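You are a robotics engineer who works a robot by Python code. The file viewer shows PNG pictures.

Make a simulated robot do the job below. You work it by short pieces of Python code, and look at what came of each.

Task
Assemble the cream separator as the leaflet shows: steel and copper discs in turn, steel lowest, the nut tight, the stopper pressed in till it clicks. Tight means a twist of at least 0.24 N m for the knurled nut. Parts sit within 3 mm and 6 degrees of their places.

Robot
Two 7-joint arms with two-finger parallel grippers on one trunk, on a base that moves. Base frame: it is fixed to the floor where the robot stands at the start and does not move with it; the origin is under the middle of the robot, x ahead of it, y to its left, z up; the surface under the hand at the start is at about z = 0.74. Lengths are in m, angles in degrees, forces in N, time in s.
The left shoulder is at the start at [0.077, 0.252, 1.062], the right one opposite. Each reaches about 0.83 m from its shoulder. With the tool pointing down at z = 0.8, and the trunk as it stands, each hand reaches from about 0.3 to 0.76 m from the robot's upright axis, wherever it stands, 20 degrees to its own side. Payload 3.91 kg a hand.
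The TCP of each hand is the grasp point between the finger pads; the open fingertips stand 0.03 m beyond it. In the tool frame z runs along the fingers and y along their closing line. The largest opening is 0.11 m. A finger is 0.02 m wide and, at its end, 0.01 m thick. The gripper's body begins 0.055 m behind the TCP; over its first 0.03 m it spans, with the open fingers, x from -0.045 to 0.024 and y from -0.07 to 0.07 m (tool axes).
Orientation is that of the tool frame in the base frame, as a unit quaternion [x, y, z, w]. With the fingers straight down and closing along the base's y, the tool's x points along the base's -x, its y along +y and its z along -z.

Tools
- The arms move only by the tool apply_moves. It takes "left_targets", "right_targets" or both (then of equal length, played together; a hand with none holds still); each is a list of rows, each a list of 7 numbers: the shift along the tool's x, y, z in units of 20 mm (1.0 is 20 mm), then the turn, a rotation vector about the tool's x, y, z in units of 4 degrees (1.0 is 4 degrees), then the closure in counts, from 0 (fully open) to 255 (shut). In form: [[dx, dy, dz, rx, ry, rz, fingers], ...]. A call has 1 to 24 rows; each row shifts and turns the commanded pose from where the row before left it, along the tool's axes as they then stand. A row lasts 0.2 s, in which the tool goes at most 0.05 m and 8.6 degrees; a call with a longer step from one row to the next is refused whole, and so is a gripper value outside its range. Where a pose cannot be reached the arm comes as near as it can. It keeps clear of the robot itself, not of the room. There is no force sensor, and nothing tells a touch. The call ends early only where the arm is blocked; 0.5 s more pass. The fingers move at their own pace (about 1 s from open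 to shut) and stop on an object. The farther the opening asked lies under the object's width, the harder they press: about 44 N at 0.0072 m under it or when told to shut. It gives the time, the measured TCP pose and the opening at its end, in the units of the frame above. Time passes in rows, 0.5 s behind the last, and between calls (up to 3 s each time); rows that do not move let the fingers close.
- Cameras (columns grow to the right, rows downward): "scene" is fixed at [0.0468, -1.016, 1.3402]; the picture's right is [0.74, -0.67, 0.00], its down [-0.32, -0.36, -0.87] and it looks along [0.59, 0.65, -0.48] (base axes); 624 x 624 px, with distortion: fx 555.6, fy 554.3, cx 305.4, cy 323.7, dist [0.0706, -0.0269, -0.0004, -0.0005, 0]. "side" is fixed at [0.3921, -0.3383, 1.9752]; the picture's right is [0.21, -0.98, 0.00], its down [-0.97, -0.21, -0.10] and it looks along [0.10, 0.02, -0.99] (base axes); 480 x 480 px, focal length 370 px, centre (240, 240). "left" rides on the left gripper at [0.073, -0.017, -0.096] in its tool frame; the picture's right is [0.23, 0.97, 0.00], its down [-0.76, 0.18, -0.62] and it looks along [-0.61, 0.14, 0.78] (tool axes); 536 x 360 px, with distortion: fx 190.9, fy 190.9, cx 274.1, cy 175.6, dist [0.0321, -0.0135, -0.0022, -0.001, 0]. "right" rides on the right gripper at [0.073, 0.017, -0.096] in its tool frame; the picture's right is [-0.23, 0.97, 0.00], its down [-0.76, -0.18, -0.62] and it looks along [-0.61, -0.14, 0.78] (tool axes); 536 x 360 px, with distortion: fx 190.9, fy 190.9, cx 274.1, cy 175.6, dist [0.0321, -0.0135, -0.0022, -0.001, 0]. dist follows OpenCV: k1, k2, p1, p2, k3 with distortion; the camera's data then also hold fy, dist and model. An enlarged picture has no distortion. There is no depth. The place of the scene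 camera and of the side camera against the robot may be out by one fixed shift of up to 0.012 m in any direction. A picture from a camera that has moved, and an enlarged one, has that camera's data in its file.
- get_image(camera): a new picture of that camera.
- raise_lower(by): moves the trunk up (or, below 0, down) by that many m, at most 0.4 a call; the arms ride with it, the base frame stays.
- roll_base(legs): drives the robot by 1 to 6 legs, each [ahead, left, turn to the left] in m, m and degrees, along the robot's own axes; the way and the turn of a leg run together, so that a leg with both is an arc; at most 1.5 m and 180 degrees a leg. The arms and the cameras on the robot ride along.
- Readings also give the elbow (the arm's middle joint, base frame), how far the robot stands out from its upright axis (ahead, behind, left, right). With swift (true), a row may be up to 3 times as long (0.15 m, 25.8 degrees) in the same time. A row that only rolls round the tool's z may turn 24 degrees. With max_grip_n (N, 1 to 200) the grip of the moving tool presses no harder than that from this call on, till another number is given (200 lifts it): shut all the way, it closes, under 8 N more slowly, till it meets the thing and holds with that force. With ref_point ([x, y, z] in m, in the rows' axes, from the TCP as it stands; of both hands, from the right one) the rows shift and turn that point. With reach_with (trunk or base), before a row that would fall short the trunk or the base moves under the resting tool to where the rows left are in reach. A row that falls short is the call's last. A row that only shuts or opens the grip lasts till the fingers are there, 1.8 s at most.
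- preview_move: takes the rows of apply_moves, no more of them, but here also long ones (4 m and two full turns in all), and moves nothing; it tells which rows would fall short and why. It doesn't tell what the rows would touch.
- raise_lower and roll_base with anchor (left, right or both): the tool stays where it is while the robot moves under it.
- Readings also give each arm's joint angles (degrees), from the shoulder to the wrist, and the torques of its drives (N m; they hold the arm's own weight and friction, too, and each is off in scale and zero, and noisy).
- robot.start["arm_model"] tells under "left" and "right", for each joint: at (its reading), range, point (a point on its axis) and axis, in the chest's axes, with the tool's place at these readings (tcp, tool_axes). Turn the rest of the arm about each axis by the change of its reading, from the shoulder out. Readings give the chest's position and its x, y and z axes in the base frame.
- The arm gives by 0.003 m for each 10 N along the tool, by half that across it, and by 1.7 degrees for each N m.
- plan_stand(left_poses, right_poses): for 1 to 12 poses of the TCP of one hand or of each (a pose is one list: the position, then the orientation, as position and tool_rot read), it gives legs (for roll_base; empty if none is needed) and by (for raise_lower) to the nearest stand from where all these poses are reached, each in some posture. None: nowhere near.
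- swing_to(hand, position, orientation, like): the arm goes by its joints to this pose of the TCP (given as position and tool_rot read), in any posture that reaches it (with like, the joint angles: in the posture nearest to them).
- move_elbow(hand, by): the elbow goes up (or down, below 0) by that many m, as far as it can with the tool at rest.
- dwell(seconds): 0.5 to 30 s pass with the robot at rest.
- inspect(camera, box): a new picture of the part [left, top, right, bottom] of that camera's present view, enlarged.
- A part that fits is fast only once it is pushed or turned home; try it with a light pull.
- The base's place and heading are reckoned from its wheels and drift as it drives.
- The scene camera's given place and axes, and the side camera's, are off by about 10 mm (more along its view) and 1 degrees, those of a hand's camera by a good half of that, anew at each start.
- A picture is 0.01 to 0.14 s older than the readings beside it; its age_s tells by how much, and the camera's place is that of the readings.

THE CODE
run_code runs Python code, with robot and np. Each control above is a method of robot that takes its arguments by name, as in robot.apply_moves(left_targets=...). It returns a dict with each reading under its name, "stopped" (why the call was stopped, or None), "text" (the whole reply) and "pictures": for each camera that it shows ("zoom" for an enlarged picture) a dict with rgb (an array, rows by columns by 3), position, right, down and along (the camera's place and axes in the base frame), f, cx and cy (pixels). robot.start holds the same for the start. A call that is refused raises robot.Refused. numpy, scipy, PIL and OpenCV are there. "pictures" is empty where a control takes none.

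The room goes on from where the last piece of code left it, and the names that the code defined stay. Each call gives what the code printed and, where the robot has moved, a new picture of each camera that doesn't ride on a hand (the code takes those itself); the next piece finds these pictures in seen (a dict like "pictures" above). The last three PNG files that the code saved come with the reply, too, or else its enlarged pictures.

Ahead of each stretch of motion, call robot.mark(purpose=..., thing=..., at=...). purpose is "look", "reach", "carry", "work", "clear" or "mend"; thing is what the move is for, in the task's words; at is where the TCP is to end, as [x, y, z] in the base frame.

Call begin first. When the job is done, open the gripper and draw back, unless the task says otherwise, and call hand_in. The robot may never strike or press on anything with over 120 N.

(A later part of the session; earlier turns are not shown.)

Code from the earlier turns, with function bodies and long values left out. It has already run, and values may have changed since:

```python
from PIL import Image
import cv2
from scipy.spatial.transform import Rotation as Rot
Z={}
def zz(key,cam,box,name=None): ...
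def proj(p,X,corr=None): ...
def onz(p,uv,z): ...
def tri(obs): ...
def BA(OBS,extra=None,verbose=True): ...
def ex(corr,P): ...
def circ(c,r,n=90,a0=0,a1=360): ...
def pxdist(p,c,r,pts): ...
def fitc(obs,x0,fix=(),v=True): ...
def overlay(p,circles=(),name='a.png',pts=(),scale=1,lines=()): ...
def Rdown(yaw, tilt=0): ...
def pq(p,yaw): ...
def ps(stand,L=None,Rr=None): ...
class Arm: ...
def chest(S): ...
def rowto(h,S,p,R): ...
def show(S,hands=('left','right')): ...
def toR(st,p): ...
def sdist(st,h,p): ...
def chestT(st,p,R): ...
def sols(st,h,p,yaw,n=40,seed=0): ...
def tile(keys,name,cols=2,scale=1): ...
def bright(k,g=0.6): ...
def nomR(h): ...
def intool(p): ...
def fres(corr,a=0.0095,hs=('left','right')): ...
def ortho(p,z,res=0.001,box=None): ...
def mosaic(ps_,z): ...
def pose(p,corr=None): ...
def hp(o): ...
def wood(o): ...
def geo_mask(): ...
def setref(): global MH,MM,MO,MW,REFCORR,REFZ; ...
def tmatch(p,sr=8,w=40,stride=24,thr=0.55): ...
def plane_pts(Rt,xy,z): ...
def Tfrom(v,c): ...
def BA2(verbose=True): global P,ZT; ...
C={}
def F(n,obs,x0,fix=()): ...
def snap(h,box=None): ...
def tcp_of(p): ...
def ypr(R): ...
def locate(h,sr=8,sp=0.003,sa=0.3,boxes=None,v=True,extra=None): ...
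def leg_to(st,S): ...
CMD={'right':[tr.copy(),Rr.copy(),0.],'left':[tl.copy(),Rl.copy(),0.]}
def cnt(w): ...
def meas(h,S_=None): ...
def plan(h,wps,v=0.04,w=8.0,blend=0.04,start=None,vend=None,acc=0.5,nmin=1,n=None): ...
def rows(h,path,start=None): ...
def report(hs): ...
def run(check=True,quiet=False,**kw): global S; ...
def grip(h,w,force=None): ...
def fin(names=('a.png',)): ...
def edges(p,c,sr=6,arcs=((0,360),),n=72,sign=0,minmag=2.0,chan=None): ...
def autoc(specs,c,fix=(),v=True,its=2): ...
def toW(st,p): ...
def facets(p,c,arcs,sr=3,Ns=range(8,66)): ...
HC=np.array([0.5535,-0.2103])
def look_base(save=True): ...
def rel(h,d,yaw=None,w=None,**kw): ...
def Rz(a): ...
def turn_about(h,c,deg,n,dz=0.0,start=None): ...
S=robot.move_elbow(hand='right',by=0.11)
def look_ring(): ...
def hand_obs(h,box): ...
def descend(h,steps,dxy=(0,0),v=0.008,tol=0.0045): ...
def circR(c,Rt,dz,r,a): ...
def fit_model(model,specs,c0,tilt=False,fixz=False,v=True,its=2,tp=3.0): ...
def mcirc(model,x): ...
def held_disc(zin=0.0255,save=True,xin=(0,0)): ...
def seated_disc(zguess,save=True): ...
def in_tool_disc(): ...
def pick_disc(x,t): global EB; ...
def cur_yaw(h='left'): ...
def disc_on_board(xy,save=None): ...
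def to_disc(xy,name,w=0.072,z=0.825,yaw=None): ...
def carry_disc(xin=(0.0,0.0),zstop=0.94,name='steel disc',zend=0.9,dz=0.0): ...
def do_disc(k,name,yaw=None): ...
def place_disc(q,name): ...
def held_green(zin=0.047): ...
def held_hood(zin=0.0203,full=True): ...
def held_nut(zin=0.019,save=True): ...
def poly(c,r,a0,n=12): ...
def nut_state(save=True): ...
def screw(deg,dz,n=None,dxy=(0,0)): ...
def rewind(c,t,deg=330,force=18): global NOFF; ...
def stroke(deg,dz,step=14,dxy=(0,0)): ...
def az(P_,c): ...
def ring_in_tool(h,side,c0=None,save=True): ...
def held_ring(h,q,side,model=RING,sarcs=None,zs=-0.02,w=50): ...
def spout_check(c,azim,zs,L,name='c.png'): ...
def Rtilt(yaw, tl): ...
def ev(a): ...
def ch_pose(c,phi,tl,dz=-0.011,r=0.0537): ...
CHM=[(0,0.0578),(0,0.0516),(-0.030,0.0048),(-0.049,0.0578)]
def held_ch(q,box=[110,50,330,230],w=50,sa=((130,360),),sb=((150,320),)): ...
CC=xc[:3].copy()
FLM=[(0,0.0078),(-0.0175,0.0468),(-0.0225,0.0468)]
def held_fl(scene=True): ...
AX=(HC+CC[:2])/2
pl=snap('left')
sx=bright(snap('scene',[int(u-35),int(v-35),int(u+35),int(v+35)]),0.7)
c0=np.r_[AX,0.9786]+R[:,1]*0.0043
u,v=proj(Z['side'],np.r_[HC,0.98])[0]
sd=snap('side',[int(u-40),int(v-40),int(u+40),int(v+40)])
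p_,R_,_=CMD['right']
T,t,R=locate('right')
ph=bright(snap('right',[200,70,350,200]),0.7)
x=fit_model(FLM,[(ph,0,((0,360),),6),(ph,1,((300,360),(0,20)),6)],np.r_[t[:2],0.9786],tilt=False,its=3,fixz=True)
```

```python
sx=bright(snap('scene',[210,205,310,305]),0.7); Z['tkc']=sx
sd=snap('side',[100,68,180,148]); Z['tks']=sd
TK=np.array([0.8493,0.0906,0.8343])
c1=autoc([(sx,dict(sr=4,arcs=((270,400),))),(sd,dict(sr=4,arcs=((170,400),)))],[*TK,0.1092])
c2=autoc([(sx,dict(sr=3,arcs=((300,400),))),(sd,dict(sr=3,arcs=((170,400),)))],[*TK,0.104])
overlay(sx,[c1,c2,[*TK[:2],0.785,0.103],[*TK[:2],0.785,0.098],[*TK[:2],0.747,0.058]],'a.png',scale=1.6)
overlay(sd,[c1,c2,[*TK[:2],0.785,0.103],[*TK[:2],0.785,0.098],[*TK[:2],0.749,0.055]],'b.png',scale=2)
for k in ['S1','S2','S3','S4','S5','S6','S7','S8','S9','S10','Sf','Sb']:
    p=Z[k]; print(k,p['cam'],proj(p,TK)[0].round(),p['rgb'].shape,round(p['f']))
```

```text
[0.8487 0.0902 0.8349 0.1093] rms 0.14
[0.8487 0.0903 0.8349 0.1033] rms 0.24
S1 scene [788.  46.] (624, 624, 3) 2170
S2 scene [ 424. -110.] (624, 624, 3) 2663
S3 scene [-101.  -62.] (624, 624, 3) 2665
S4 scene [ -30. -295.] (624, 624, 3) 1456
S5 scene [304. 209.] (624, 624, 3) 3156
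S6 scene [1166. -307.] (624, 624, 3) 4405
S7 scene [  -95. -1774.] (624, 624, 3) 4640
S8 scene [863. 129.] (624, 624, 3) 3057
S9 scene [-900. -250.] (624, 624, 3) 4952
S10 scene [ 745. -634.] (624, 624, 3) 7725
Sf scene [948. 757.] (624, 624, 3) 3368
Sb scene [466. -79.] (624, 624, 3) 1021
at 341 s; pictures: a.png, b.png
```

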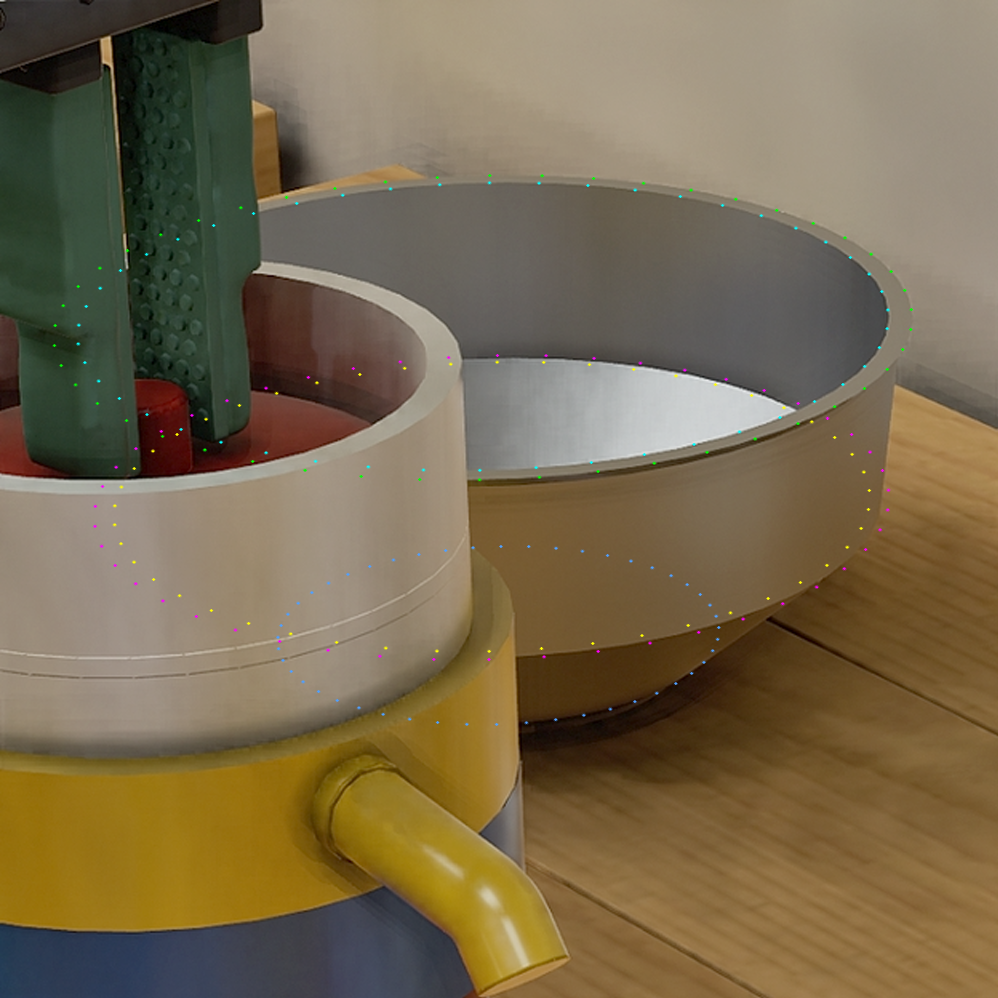

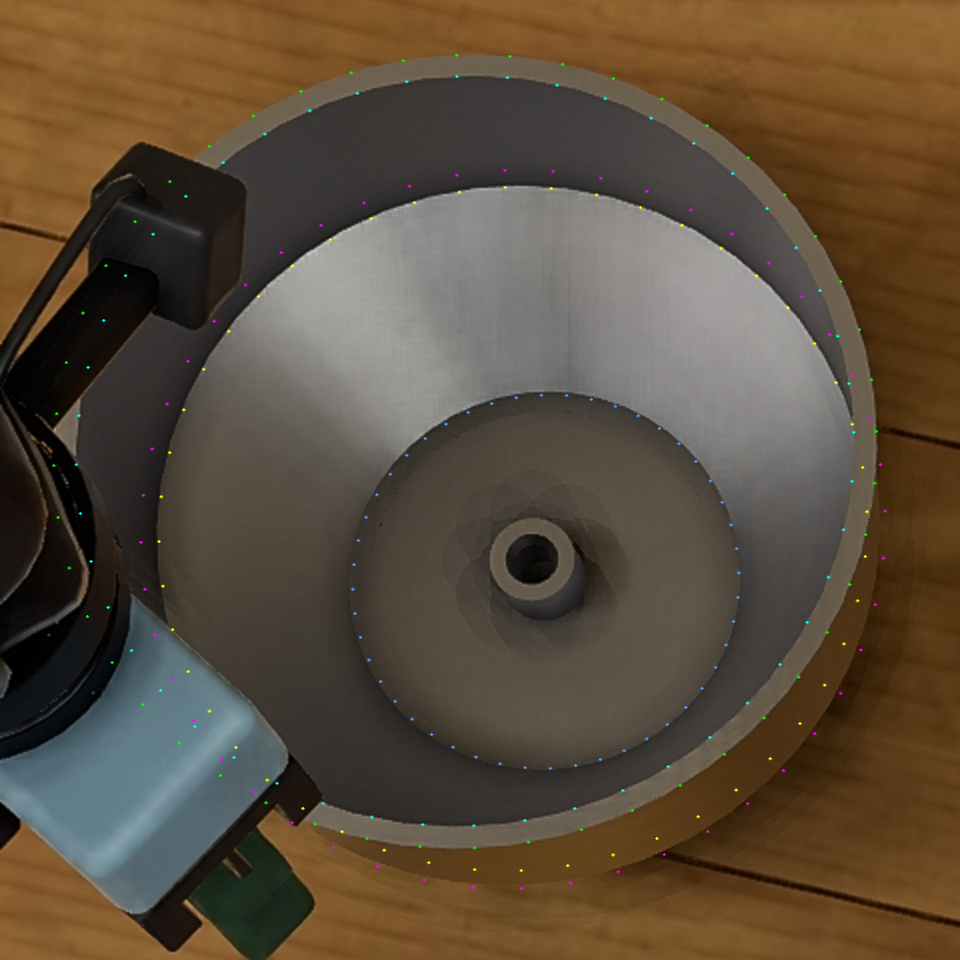

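```python
TK=np.array([0.8487,0.0902,0.8349])
def Rtk(phi,al):
    # centre lies toward the tool's -y; fingertips lean toward the centre by al
    return Rdown(phi-90)@Rot.from_rotvec([np.radians(al),0,0]).as_matrix()
PH=195; AL=8
Rk=Rtk(PH,AL); print(Rk[:,2],Rk[:,1])
pk=TK+ev(PH)*0.1056+Rk[:,2]*0.007
pl=plan('left',[(pk-Rk[:,2]*0.12,Rk,0.03),(pk-Rk[:,2]*0.055,Rk,0.03)],v=0.035,blend=0.05)
p0=CMD['right'][0].copy(); st=[p0,CMD['right'][1],cnt(0.028)]
pr=plan('right',[(p0+[0,0,0.085],None,None),(np.array([0.729,-0.363,1.12]),Rdown(100),0.045)],v=0.04,blend=0.045,start=st)
print(pk,len(pl),len(pr)); print(np.round([p[0] for p in pr],3))
print(robot.preview_move(left_targets=rows('left',pl+[(pk,Rk,cnt(0.02))]))['text'])
robot.mark(purpose='clear',thing='float',at=[0.729,-0.363,1.12])
grip('right',0.028)
robot.mark(purpose='reach',thing='tank',at=list(pk))
run(left=pl,right=pr)
u,v=proj(Z['side'],np.r_[HC,0.98])[0]; sd=snap('side',[int(u-40),int(v-40),int(u+40),int(v+40)])
u,v=proj(Z['scene'],np.r_[HC,0.96])[0]; sx=snap('scene',[int(u-50),int(v-50),int(u+50),int(v+50)])
xc=fit_model(CHM,[(sx,0,((0,360),),4),(sx,1,((0,360),),4),(sd,0,((0,360),),4),(sd,1,((0,360),),4)],CC,tilt=True); CC=xc[:3].copy()
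xf=fit_model(FLM,[(sd,0,((0,360),),5),(sd,1,((0,360),),4),(sx,0,((0,360),),4)],np.r_[AX,0.9786],tilt=False,its=3); print('float-HC',(xf[:2]-HC)*1e3,'float-CC',(xf[:2]-CC[:2])*1e3)
overlay(bright(sd,0.7),mcirc(FLM,xf)[:2]+[[*CC,0.0516],[*CC,0.0578]],'b.png',scale=1.6); overlay(sx,mcirc(FLM,xf)[:2]+[[*CC,0.0516],[*CC,0.0578]],'c.png',scale=1.3)
T,t,R=locate('left'); ph=snap('left'); ph['T']=T
TKM=[(0,0.1093),(0,0.1033),(-0.0499,0.098),(-0.0859,0.0553),(-0.0669,0.0115),(-0.0499,0.1015),(-0.0879,0.058)]
overlay(ph,mcirc(TKM,TK)[:5],'a.png',scale=2); print((t-CMD['left'][0])*1e3)
```

```text
[ 0.1344  0.036  -0.9903] [-0.9565 -0.2563 -0.1392]
[0.7476 0.0631 0.828 ] 10 11
[[ 0.555 -0.209  1.008]
 [ 0.555 -0.209  1.034]
 [ 0.561 -0.214  1.07 ]
 [ 0.584 -0.234  1.089]
 [ 0.612 -0.259  1.095]
 [ 0.639 -0.283  1.101]
 [ 0.667 -0.308  1.107]
 [ 0.693 -0.331  1.112]
 [ 0.713 -0.349  1.117]
 [ 0.725 -0.359  1.119]
 [ 0.729 -0.363  1.12 ]]
every row is in reach
right t 341.4 pos [ 0.5524 -0.2085  0.9991] err mm [-2.8  0.2  0.9] ypr [100.    0.2   0. ] w 0.0276 q [125.  38. -97. 125.  96. -85.  -6.] el [ 0.55 -0.52  1.21]
left t 344.2 pos [0.7418 0.0641 0.8813] err mm [ 1.6  3.  -1.1] ypr [105.2   8.1   2. ] w 0.0297 q [109.  20. -99.  74. -99.  75. -27.] el [0.49 0.25 1.13]
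right t 344.2 pos [ 0.7252 -0.3634  1.1207] err mm [-3.8 -0.4  0.7] ypr [99.8  0.2  0. ] w 0.0442 q [ 133.   49.  -92.   89.  102. -102.  -51.] el [ 0.51 -0.57  1.24]
  fit [ 0.5529 -0.2111  0.9832] tilt [-0.  0.] med 0.19 n 287
  fit [ 0.5543 -0.2111  0.9778] tilt [ 0. -0.] med 0.61 n 194
float-HC [ 0.7744 -0.7668] float-CC [1.4085 0.0486]
locate left n 22 med 0.2 d [ 2.1 -2.5  0.5] [-0.02 -0.   -0.15] tcpW [0.7419 0.061  0.883 ] [105.03   8.     2.05] tcpO [0.7422 0.0623 0.8826]
[ 1.6142 -0.1386  0.5678]
at 344 s; pictures: scene, side, b.png, c.png, a.png
```

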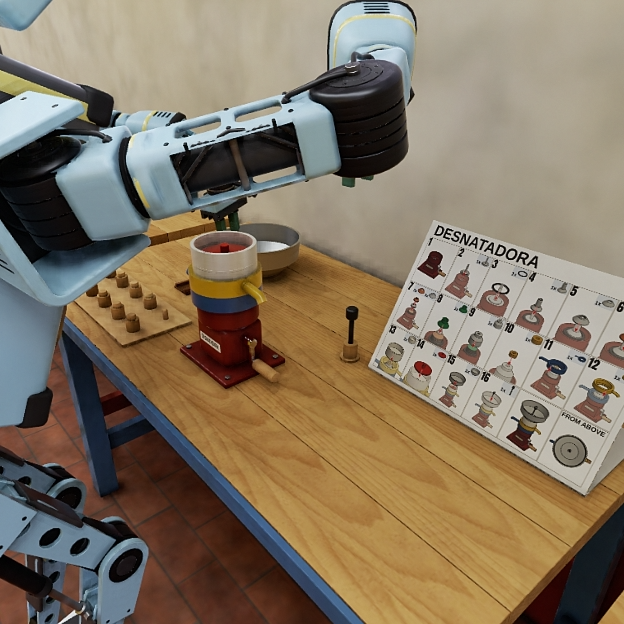

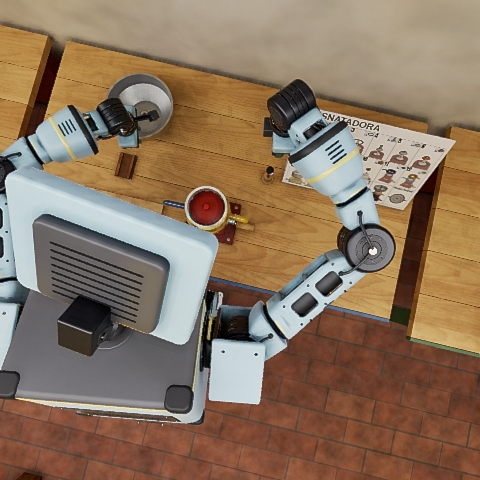

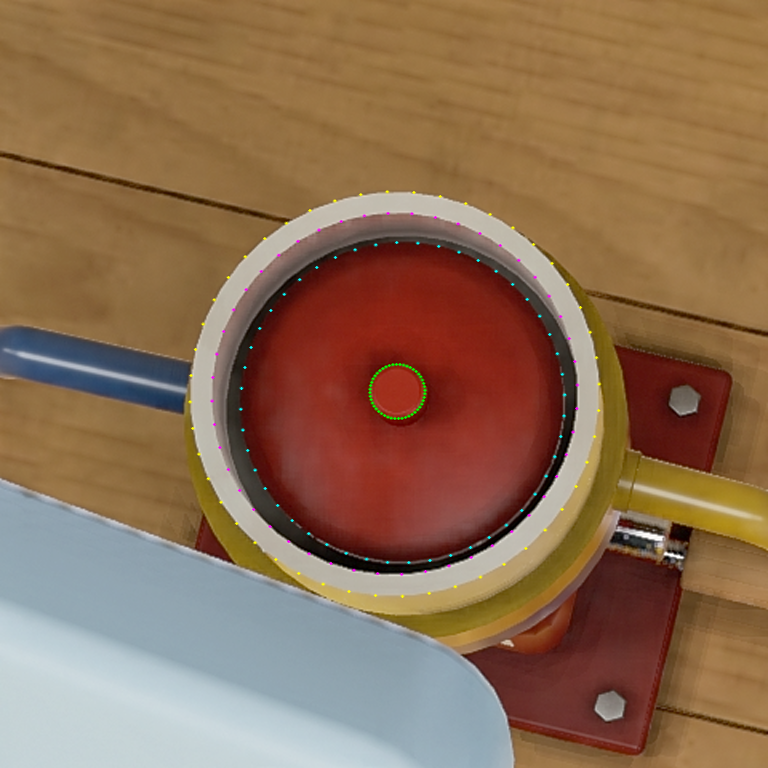

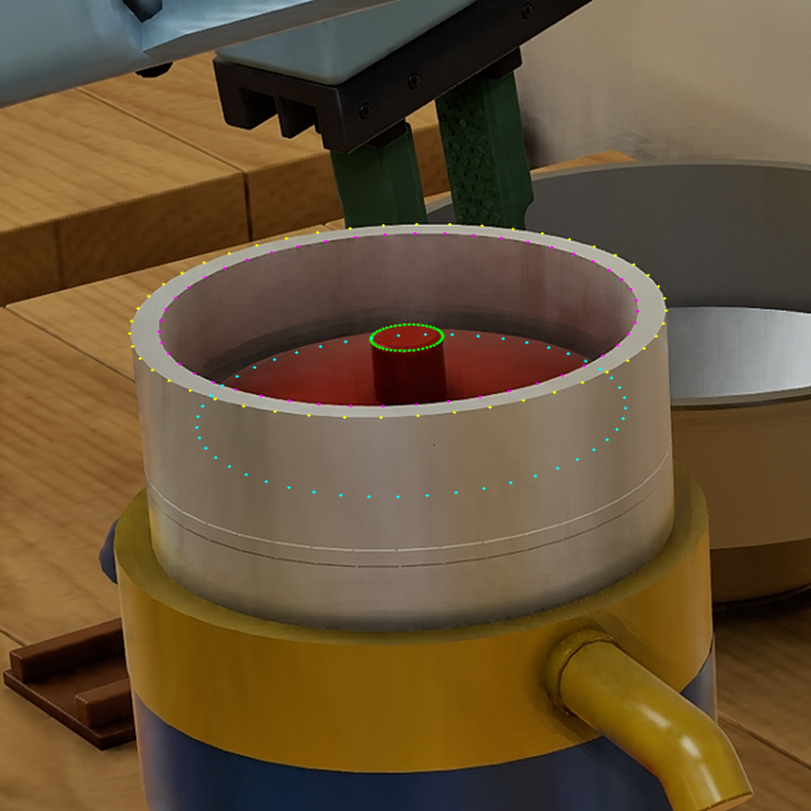

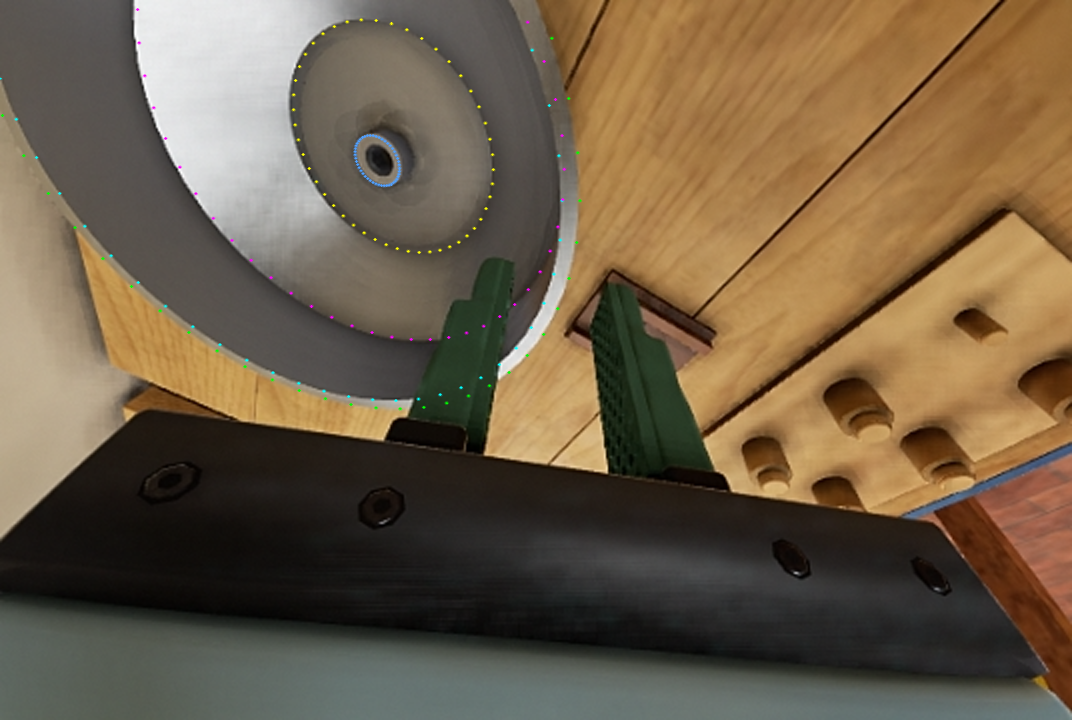

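```python
ph=snap('left',[60,0,310,210]); ph['T']=T; pn=snap('left',[150,40,230,120]); pn['T']=T
sd=Z['tks']; sx=Z['tkc']
c_r=autoc([(ph,dict(sr=5,arcs=((30,130),(200,235)))),(sx,dict(sr=3,arcs=((300,400),))),(sd,dict(sr=3,arcs=((170,400),)))],[*TK,0.1033])
c_k=autoc([(ph,dict(sr=10,arcs=((-30,140),))),(sd,dict(sr=4,arcs=((300,440),))),(sx,dict(sr=5,arcs=((10,55),)))],[*TK[:2],0.784,0.0985])
c_f=autoc([(ph,dict(sr=6)),(sd,dict(sr=4))],[*TK[:2],0.749,0.0553])
c_n=autoc([(pn,dict(sr=10)),(sd,dict(sr=4))],[*TK[:2],0.768,0.0118])
c_b=autoc([(pn,dict(sr=10)),(sd,dict(sr=3))],[*c_n[:3],0.0072])
c_o=autoc([(sx,dict(sr=4,arcs=((245,315),))),(sd,dict(sr=4,arcs=((170,240),)))],[*TK[:2],0.784,0.1018],fix=(0,1))
overlay(ph,[c_r,c_k,c_f,c_n],'a.png',scale=1.6); overlay(pn,[c_n,c_b,[*c_n[:2],c_f[2],c_n[3]]],'b.png',scale=2)
```

```text
[0.8488 0.0903 0.8348 0.1032] rms 0.26
[0.8489 0.0903 0.7861 0.0982] rms 0.14
[0.8487 0.0904 0.7514 0.0555] rms 0.47
[0.8478 0.0897 0.7672 0.0118] rms 0.34
[0.8474 0.0893 0.7683 0.0073] rms 0.2
[0.8487 0.0902 0.7851 0.1013] rms 0.17
at 344 s; pictures: a.png, b.png
```

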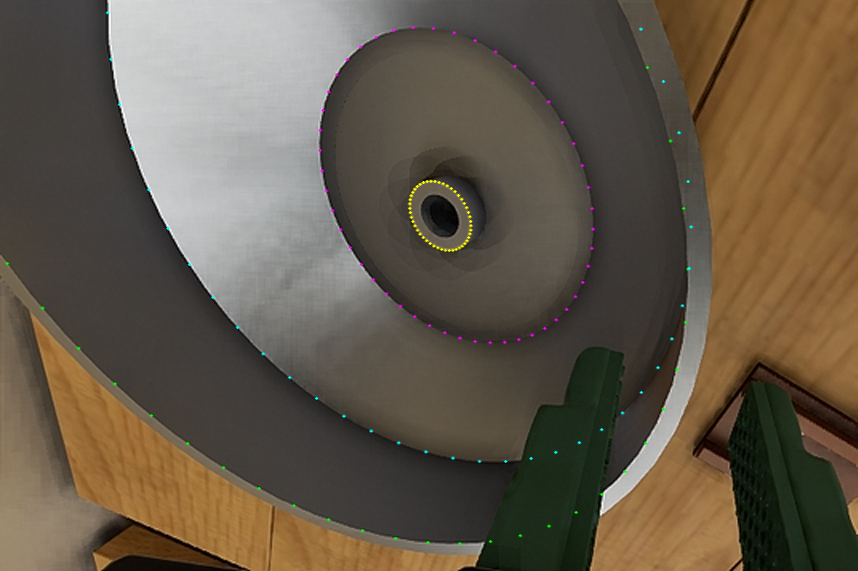

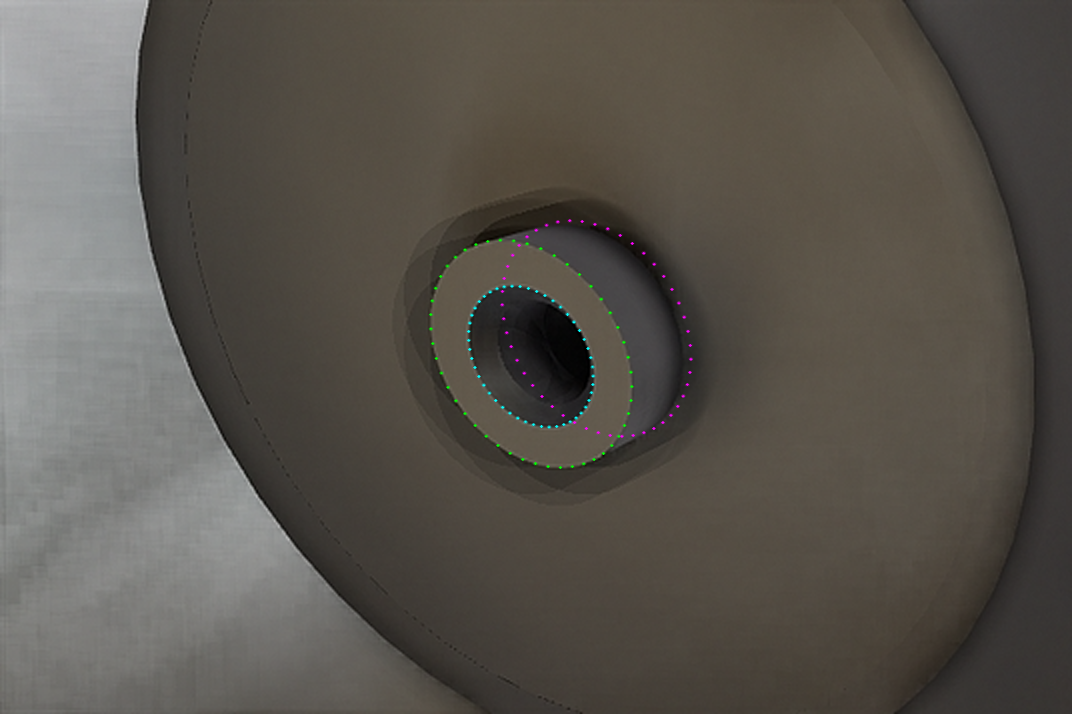

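```python
c_n=autoc([(pn,dict(sr=14)),(sd,dict(sr=4))],[*TK[:2],0.765,0.0118],fix=(0,1))
c_b=autoc([(pn,dict(sr=14)),(sd,dict(sr=3))],[*c_n[:3],0.0074],fix=(0,1))
TKM=[(0,0.1093),(0,0.1032),(0.7861-TK[2],0.0982),(0.7514-TK[2],0.0555),(c_n[2]-TK[2],c_n[3]),(0.7851-TK[2],0.1013),(-0.0879,0.058),(c_n[2]-TK[2],c_b[3])]
e=t-CMD['left'][0]
robot.mark(purpose='reach',thing='tank',at=list(pk))
run(left=plan('left',[(pk-e,Rk,0.018)],v=0.025))
T,t,R=locate('left'); print('err',(R.T@(t-pk)*1e3).round(1), S['left_joint torques'])
ph=snap('left',[40,0,340,230]); ph['T']=T; overlay(ph,mcirc(TKM,TK)[:5],'a.png',scale=1.6)
```

```text
[0.8487 0.0902 0.7655 0.0119] rms 0.82
[0.8487 0.0902 0.7657 0.0073] rms 0.8
left t 345.8 pos [0.7476 0.0661 0.8272] err mm [ 1.6  2.8 -0.2] ypr [105.2   7.9   2. ] w 0.0176 q [ 104.   17. -101.   67. -101.   69.  -29.] el [0.49 0.24 1.1 ]
locate left n 9 med 0.28 d [ 1.4 -1.4  2.3] [-0.01 -0.08  0.08] tcpW [0.7486 0.0632 0.8296] [105.23   7.93   2.12] tcpO [0.7498 0.0635 0.8274]
err [ 0.1 -1.2 -1.5] [20.48, -0.47, 4.12, -0.49, 0.29, 0.21, 0.12]
at 346 s; pictures: scene, side, a.png
```

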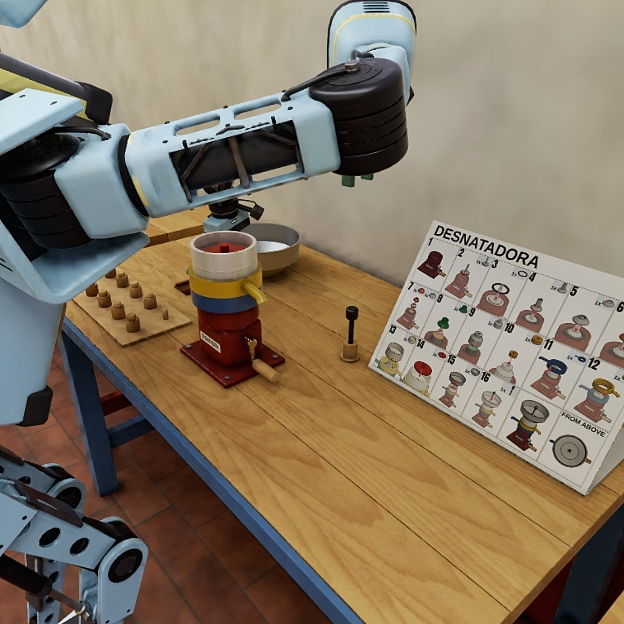

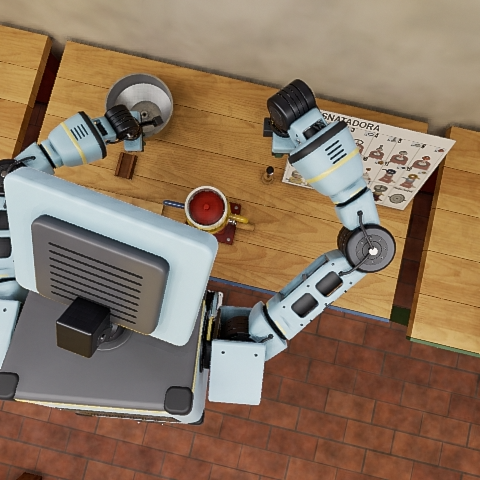

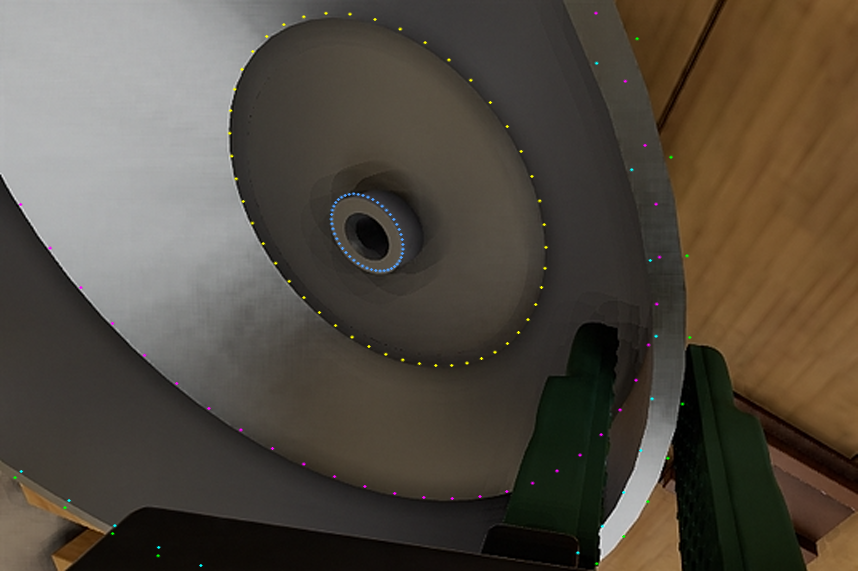

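```python
def tank_in_tool(q0=None,n0=None,save=True):
    # fit in a frame in which the tank is nominally upright
    p=intool(snap('left',[0,0,340,230])); Rn=Rtk(180,AL); tn=np.array([0,0,1.0]); p['T']=(Rn,tn)
    q0=Rk.T@(TK-pk) if q0 is None else q0
    c0=tn+Rn@q0
    x=fit_model(TKM,[(p,1,((184,215),(35,75)),14),(p,0,((184,215),),14),(p,2,((0,150),),14),(p,3,((0,360),),14),(p,4,((0,360),),10)],c0,tilt=True,its=4,tp=10)
    q=Rn.T@(x[:3]-tn); n=Rn.T@Rot.from_rotvec([x[3],x[4],0]).as_matrix()[:,2]
    if save:
        Rt=Rot.from_rotvec([x[3],x[4],0]).as_matrix(); a=np.linspace(0,2*np.pi,48,endpoint=False)
        im=cv2.resize(np.asarray(p['rgb']).astype(np.uint8),None,fx=1.6,fy=1.6,interpolation=cv2.INTER_CUBIC)
        for m in TKM[:5]:
            for u in proj(p,circR(x[:3],Rt,*m,a)):
                u=(u+0.5)*1.6-0.5
                if np.all(np.abs(u)<3000): cv2.circle(im,(int(u[0]*16),int(u[1]*16)),16,(0,255,0),-1,cv2.LINE_AA,4)
        Image.fromarray(im).save('a.png')
    print('  tank in tool',(q*1e3).round(1),'normal',n.round(4))
    return q,n
q_open,n_open=tank_in_tool(save=False)
grip('left',0.0,force=44); print(S['left_joint torques'])
qk,nk=tank_in_tool()
```

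```text
fit [0.104  0.0007 1.0049] tilt [0.2 0.1] med 0.15 n 186
  tank in tool [  -0.7 -103.6    9.6] normal [ 0.0027 -0.1406 -0.9901]
left t 347.0 pos [0.7477 0.0666 0.8269] err mm [ 1.7  3.3 -0.5] ypr [105.2   7.4   1.8] w 0.0041 q [ 104.   17. -101.   66. -100.   70.  -30.] el [0.49 0.23 1.1 ]
[23.1, -0.39, 5.0, 0.22, -0.16, 0.08, 0.12]
  fit [ 0.1057 -0.0016  1.0058] tilt [ 2.5 -0.9] med 0.97 n 115
  tank in tool [   1.6 -105.4    9. ] normal [ 0.0436 -0.1237 -0.9914]
at 347 s; pictures: scene, side, a.png
```

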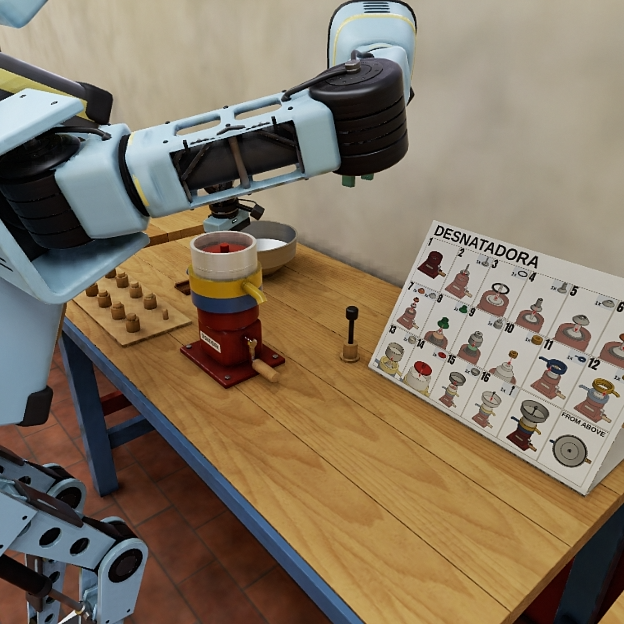

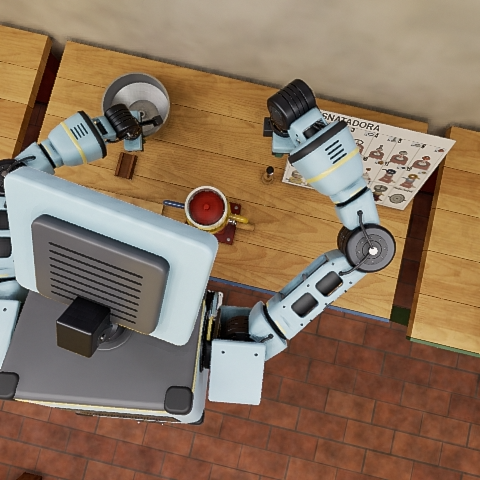

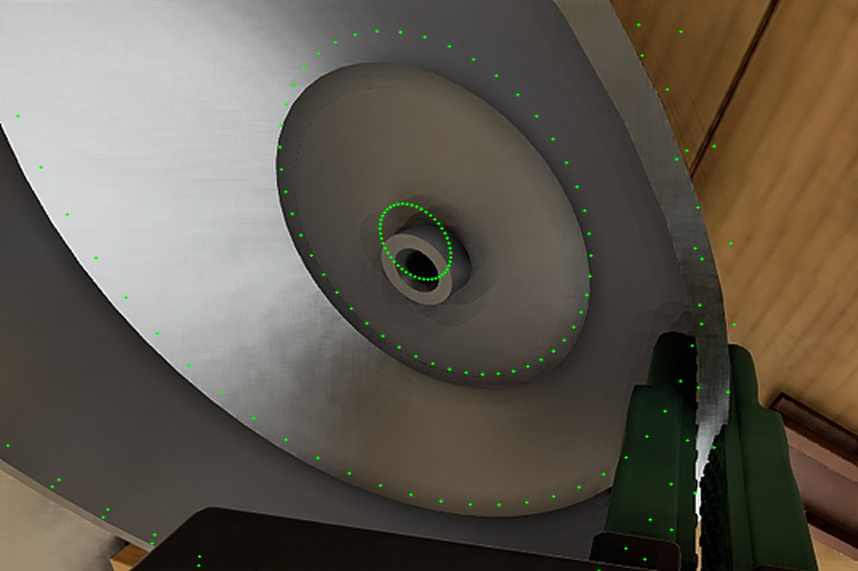

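```python
qk,nk=tank_in_tool(np.array([-0.011,-0.1035,0.0096]))
T,t,R=locate('left'); c0=t+R@qk; print(c0, R@nk)
sd=snap('side',[95,63,180,148]); sx=bright(snap('scene',[210,205,310,305]),0.7)
x=fit_model(TKM,[(sd,0,((250,420),),6),(sd,1,((250,420),),6),(sd,2,((320,420),),6),(sx,0,((270,380),),8),(sx,5,((250,310),),8)],c0,tilt=True,its=3)
overlay(sd,mcirc(TKM,x)[:5],'b.png',scale=1.6); overlay(sx,[mcirc(TKM,x)[i] for i in (0,5,6)],'c.png',scale=1.3)
```

```text
fit [0.1029 0.0104 1.0089] tilt [-0.6 -2.2] med 0.17 n 175
  tank in tool [ -10.4 -103.1    5.5] normal [-0.0113 -0.1011 -0.9948]
locate left n 9 med 0.28 d [ 1.2 -1.1  1.5] [ 0.05 -0.04 -0.02] tcpW [0.7487 0.0634 0.8294] [105.2    7.44   1.89] tcpO [0.7501 0.0632 0.8279]
[0.8454 0.1004 0.8377] [-0.0351  0.0043  0.9994]
  fit [0.8453 0.0997 0.8374] tilt [-0.4 -2. ] med 0.14 n 118
at 347 s; pictures: a.png, b.png, c.png
```

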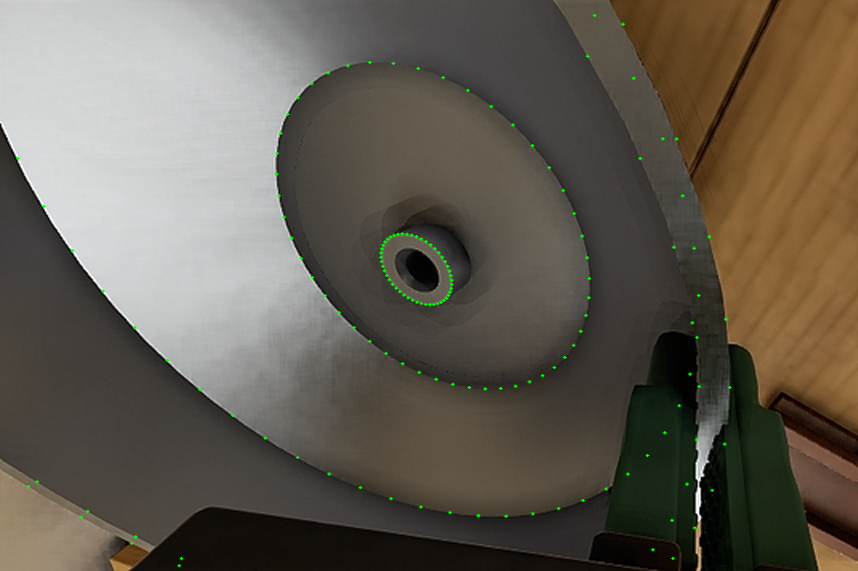

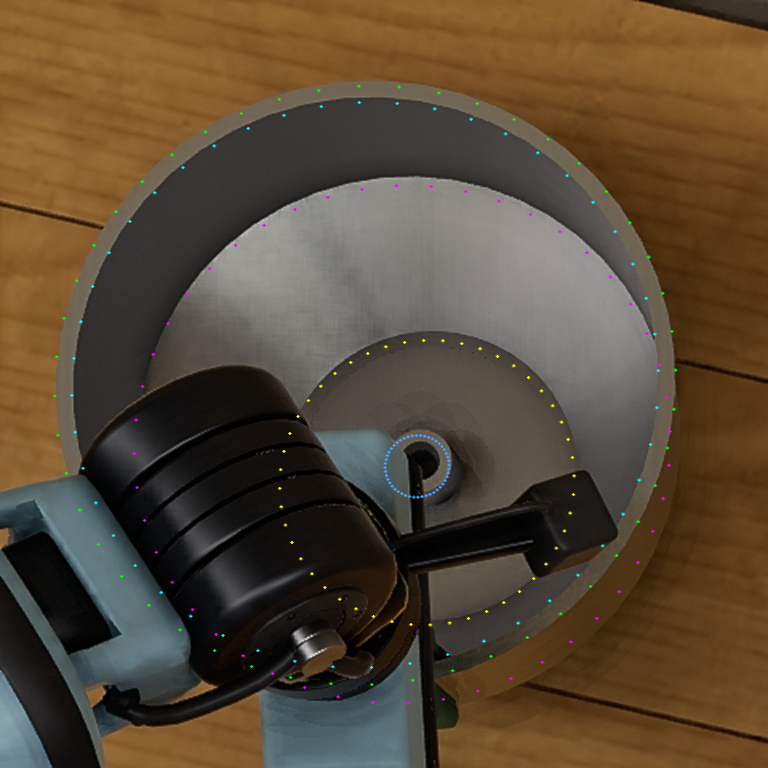

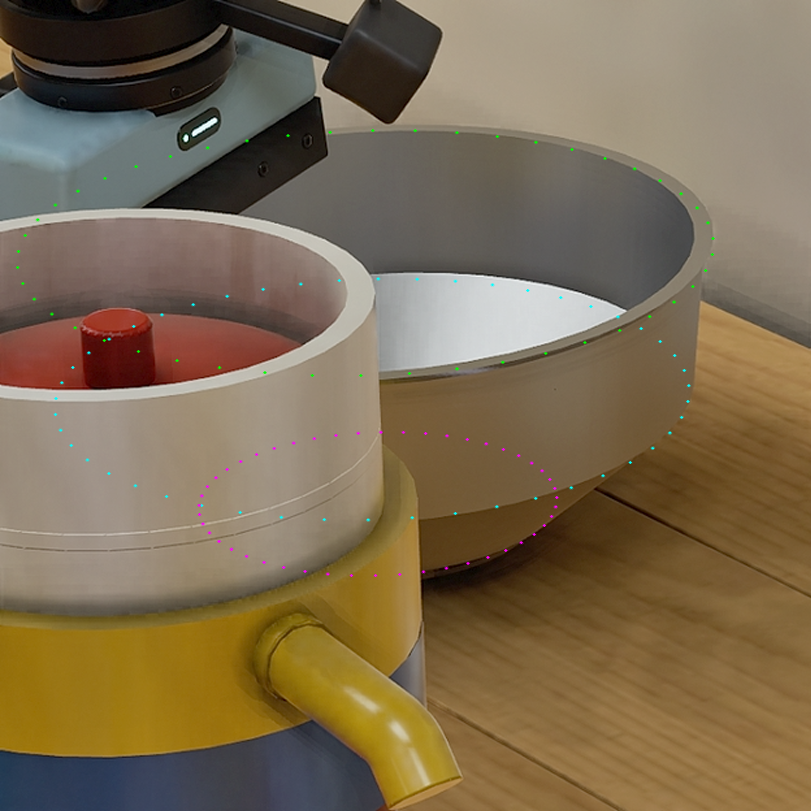

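```python
def level(R,n):
    w=R@n; ax=np.cross(w,[0,0,1.]); return Rot.from_rotvec(ax/np.linalg.norm(ax)*np.arcsin(np.linalg.norm(ax))).as_matrix()@R
dR=R@CMD['left'][1].T; print('droop',np.degrees(Rot.from_matrix(CMD['left'][1].T@R).as_rotvec()).round(2))
droop=Rot.from_rotvec([Rot.from_matrix(CMD['left'][1].T@R).as_rotvec()[0],0,0]).as_matrix()
def tk_pose(c,phi):
    Ra=level(Rtk(phi,AL),nk); return np.array(c)-Ra@qk, Ra@droop.T
e2=np.array([0.0025,0.002,0.0])
p1,R1=tk_pose([0.842,0.095,0.96],190); p2,R2=tk_pose([0.71,-0.05,1.118],158); p3,R3=tk_pose([*CC[:2],1.115],125); p4,R4=tk_pose([*CC[:2],1.09],125)
path=plan('left',[(p1,R1,None),(p2,R2,None),(p3-e2,R3,None),(p4-e2,R4,None)],v=0.033,w=5,blend=[0.06,0.08,0.025],acc=0.35)
for p_,R_,_ in path:
    c=p_+R_@qk; print(c.round(3),'d',round(float(np.linalg.norm(c[:2]-CC[:2])),3),'bottom',round(c[2]-0.0947,3))
print(len(path),robot.preview_move(left_targets=rows('left',path[:24]))['text'])
```

```text
droop [-0.32  0.1  -0.2 ]
[0.843 0.1   0.842] d 0.425 bottom 0.748
[0.843 0.099 0.859] d 0.424 bottom 0.764
[0.843 0.098 0.885] d 0.424 bottom 0.791
[0.842 0.096 0.916] d 0.422 bottom 0.821
[0.837 0.09  0.947] d 0.414 bottom 0.852
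[0.827 0.077 0.975] d 0.398 bottom 0.88
[0.812 0.059 1.   ] d 0.375 bottom 0.905
[0.795 0.039 1.022] d 0.348 bottom 0.928
[0.776 0.018 1.045] d 0.32 bottom 0.95
[ 0.757 -0.002  1.067] d 0.292 bottom 0.972
[ 0.736 -0.025  1.086] d 0.261 bottom 0.992
[ 0.715 -0.048  1.1  ] d 0.23 bottom 1.005
[ 0.693 -0.071  1.11 ] d 0.198 bottom 1.015
[ 0.671 -0.095  1.115] d 0.166 bottom 1.02
[ 0.648 -0.119  1.117] d 0.133 bottom 1.023
[ 0.625 -0.142  1.117] d 0.1 bottom 1.022
[ 0.602 -0.166  1.117] d 0.066 bottom 1.022
[ 0.579 -0.187  1.116] d 0.036 bottom 1.021
[ 0.561 -0.203  1.114] d 0.011 bottom 1.02
[ 0.55  -0.213  1.105] d 0.003 bottom 1.01
[ 0.55  -0.213  1.094] d 0.003 bottom 1.0
[ 0.55  -0.213  1.091] d 0.003 bottom 0.996
22 every row is in reach
at 347 s; pictures: scene, side
```

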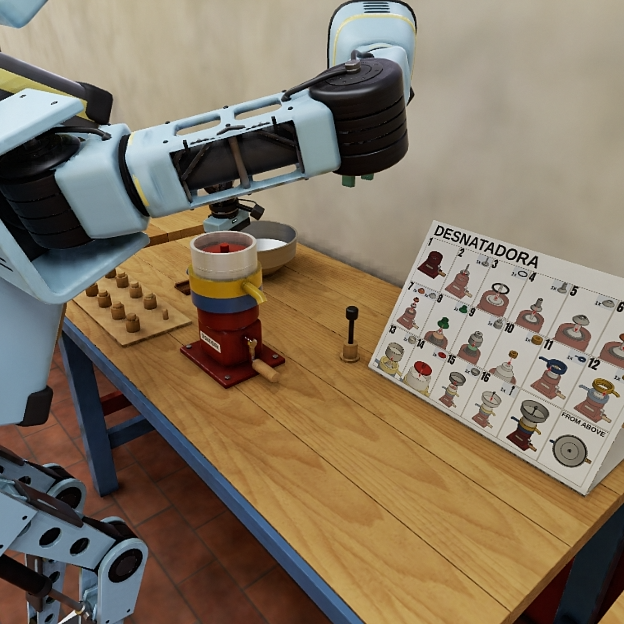

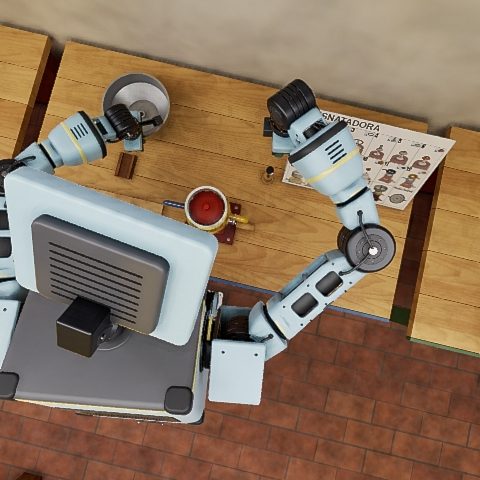

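```python
robot.mark(purpose='carry',thing='tank',at=list(p4+[0,0,-0.019]))
run(left=path)
def ovl(p,model,x,name,scale=1.5,extra=()):
    Rt=Rot.from_rotvec([x[3],x[4],0]).as_matrix(); a=np.linspace(0,2*np.pi,48,endpoint=False)
    im=cv2.resize(np.asarray(p['rgb']).astype(np.uint8),None,fx=scale,fy=scale,interpolation=cv2.INTER_CUBIC)
    for col,Xs in [((0,255,0),circR(x[:3],Rt,*m,a)) for m in model]+[((255,0,255),circ(c[:3],c[3],48)) for c in extra]:
        for u in proj(p,Xs):
            u=(u+0.5)*scale-0.5
            if np.all(np.abs(u)<3000): cv2.circle(im,(int(u[0]*16),int(u[1]*16)),15,col,-1,cv2.LINE_AA,4)
    Image.fromarray(im).save(name)
def held_tank(sda=((200,420),)):
    global qk,nk
    qk,nk=tank_in_tool(qk,save=False)
    T,t,R=locate('left',boxes=[[336,0,536,133],[336,100,536,233],[300,50,500,183]]); c0=t+R@qk; n=R@nk
    print('  by hand',c0,'tilt',np.degrees([-n[1],n[0]]).round(2),'bottom-CC',((c0-n*0.0947-CC)*1e3).round(1))
    u,v=proj(Z['side'],c0)[0]; sd=snap('side',[int(u-55),int(v-55),int(u+55),int(v+55)])
    u,v=proj(Z['scene'],c0+[0,0,-0.08])[0]; sx=bright(snap('scene',[int(u-65),int(v-65),int(u+65),int(v+65)]),0.7)
    x=fit_model(TKM,[(sd,0,sda,6),(sd,1,sda,6),(sd,2,sda,6),(sd,3,sda,6),(sd,4,((0,360),),4),(sx,5,((170,310),),6),(sx,6,((170,310),),6)],c0,tilt=True,its=3)
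    Rt=Rot.from_rotvec([x[3],x[4],0]).as_matrix(); bot=x[:3]+Rt@[0,0,-0.0947]
    print('  fixed cams: bottom-CC',((bot-CC)*1e3).round(1),'err',((t-CMD['left'][0])*1e3).round(1))
    ovl(sd,TKM[:5],x,'a.png',1.7); ovl(sx,[TKM[i] for i in (0,5,6)],x,'b.png',1.6,extra=[[*CC,0.0578]])
    return x,bot,t,R
x,bot,t,R=held_tank()
```

```text
left t 351.8 pos [ 0.4832 -0.1339  1.0848] err mm [ 0.4  0.6 -0.1] ypr [35.2  4.1 -4.6] w 0.0041 q [128.   9. -82. 115. -78.  89. -45.] el [0.5  0.19 1.25]
  fit [0.1029 0.0101 1.0091] tilt [-0.6 -2. ] med 0.17 n 177
  tank in tool [ -10.1 -103.2    5.3] normal [-0.0108 -0.1042 -0.9945]
locate left n 5 med 0.09 d [ 0.5 -0.4 -0.3] [-0.02 -0.02 -0.27] tcpW [ 0.4849 -0.1355  1.0858] [34.9   4.31 -4.53] tcpO [ 0.4868 -0.1361  1.086 ]
  by hand [ 0.5523 -0.2142  1.0918] tilt [ 0.01 -0.38] bottom-CC [ 0.  -3.1 14. ]
  fit [ 0.5531 -0.2134  1.0926] tilt [-0.1 -0.3] med 0.19 n 280
  fixed cams: bottom-CC [ 0.7 -2.4 14.7] err [ 2.1 -1.   0.9]
at 352 s; pictures: scene, side, a.png, b.png
```

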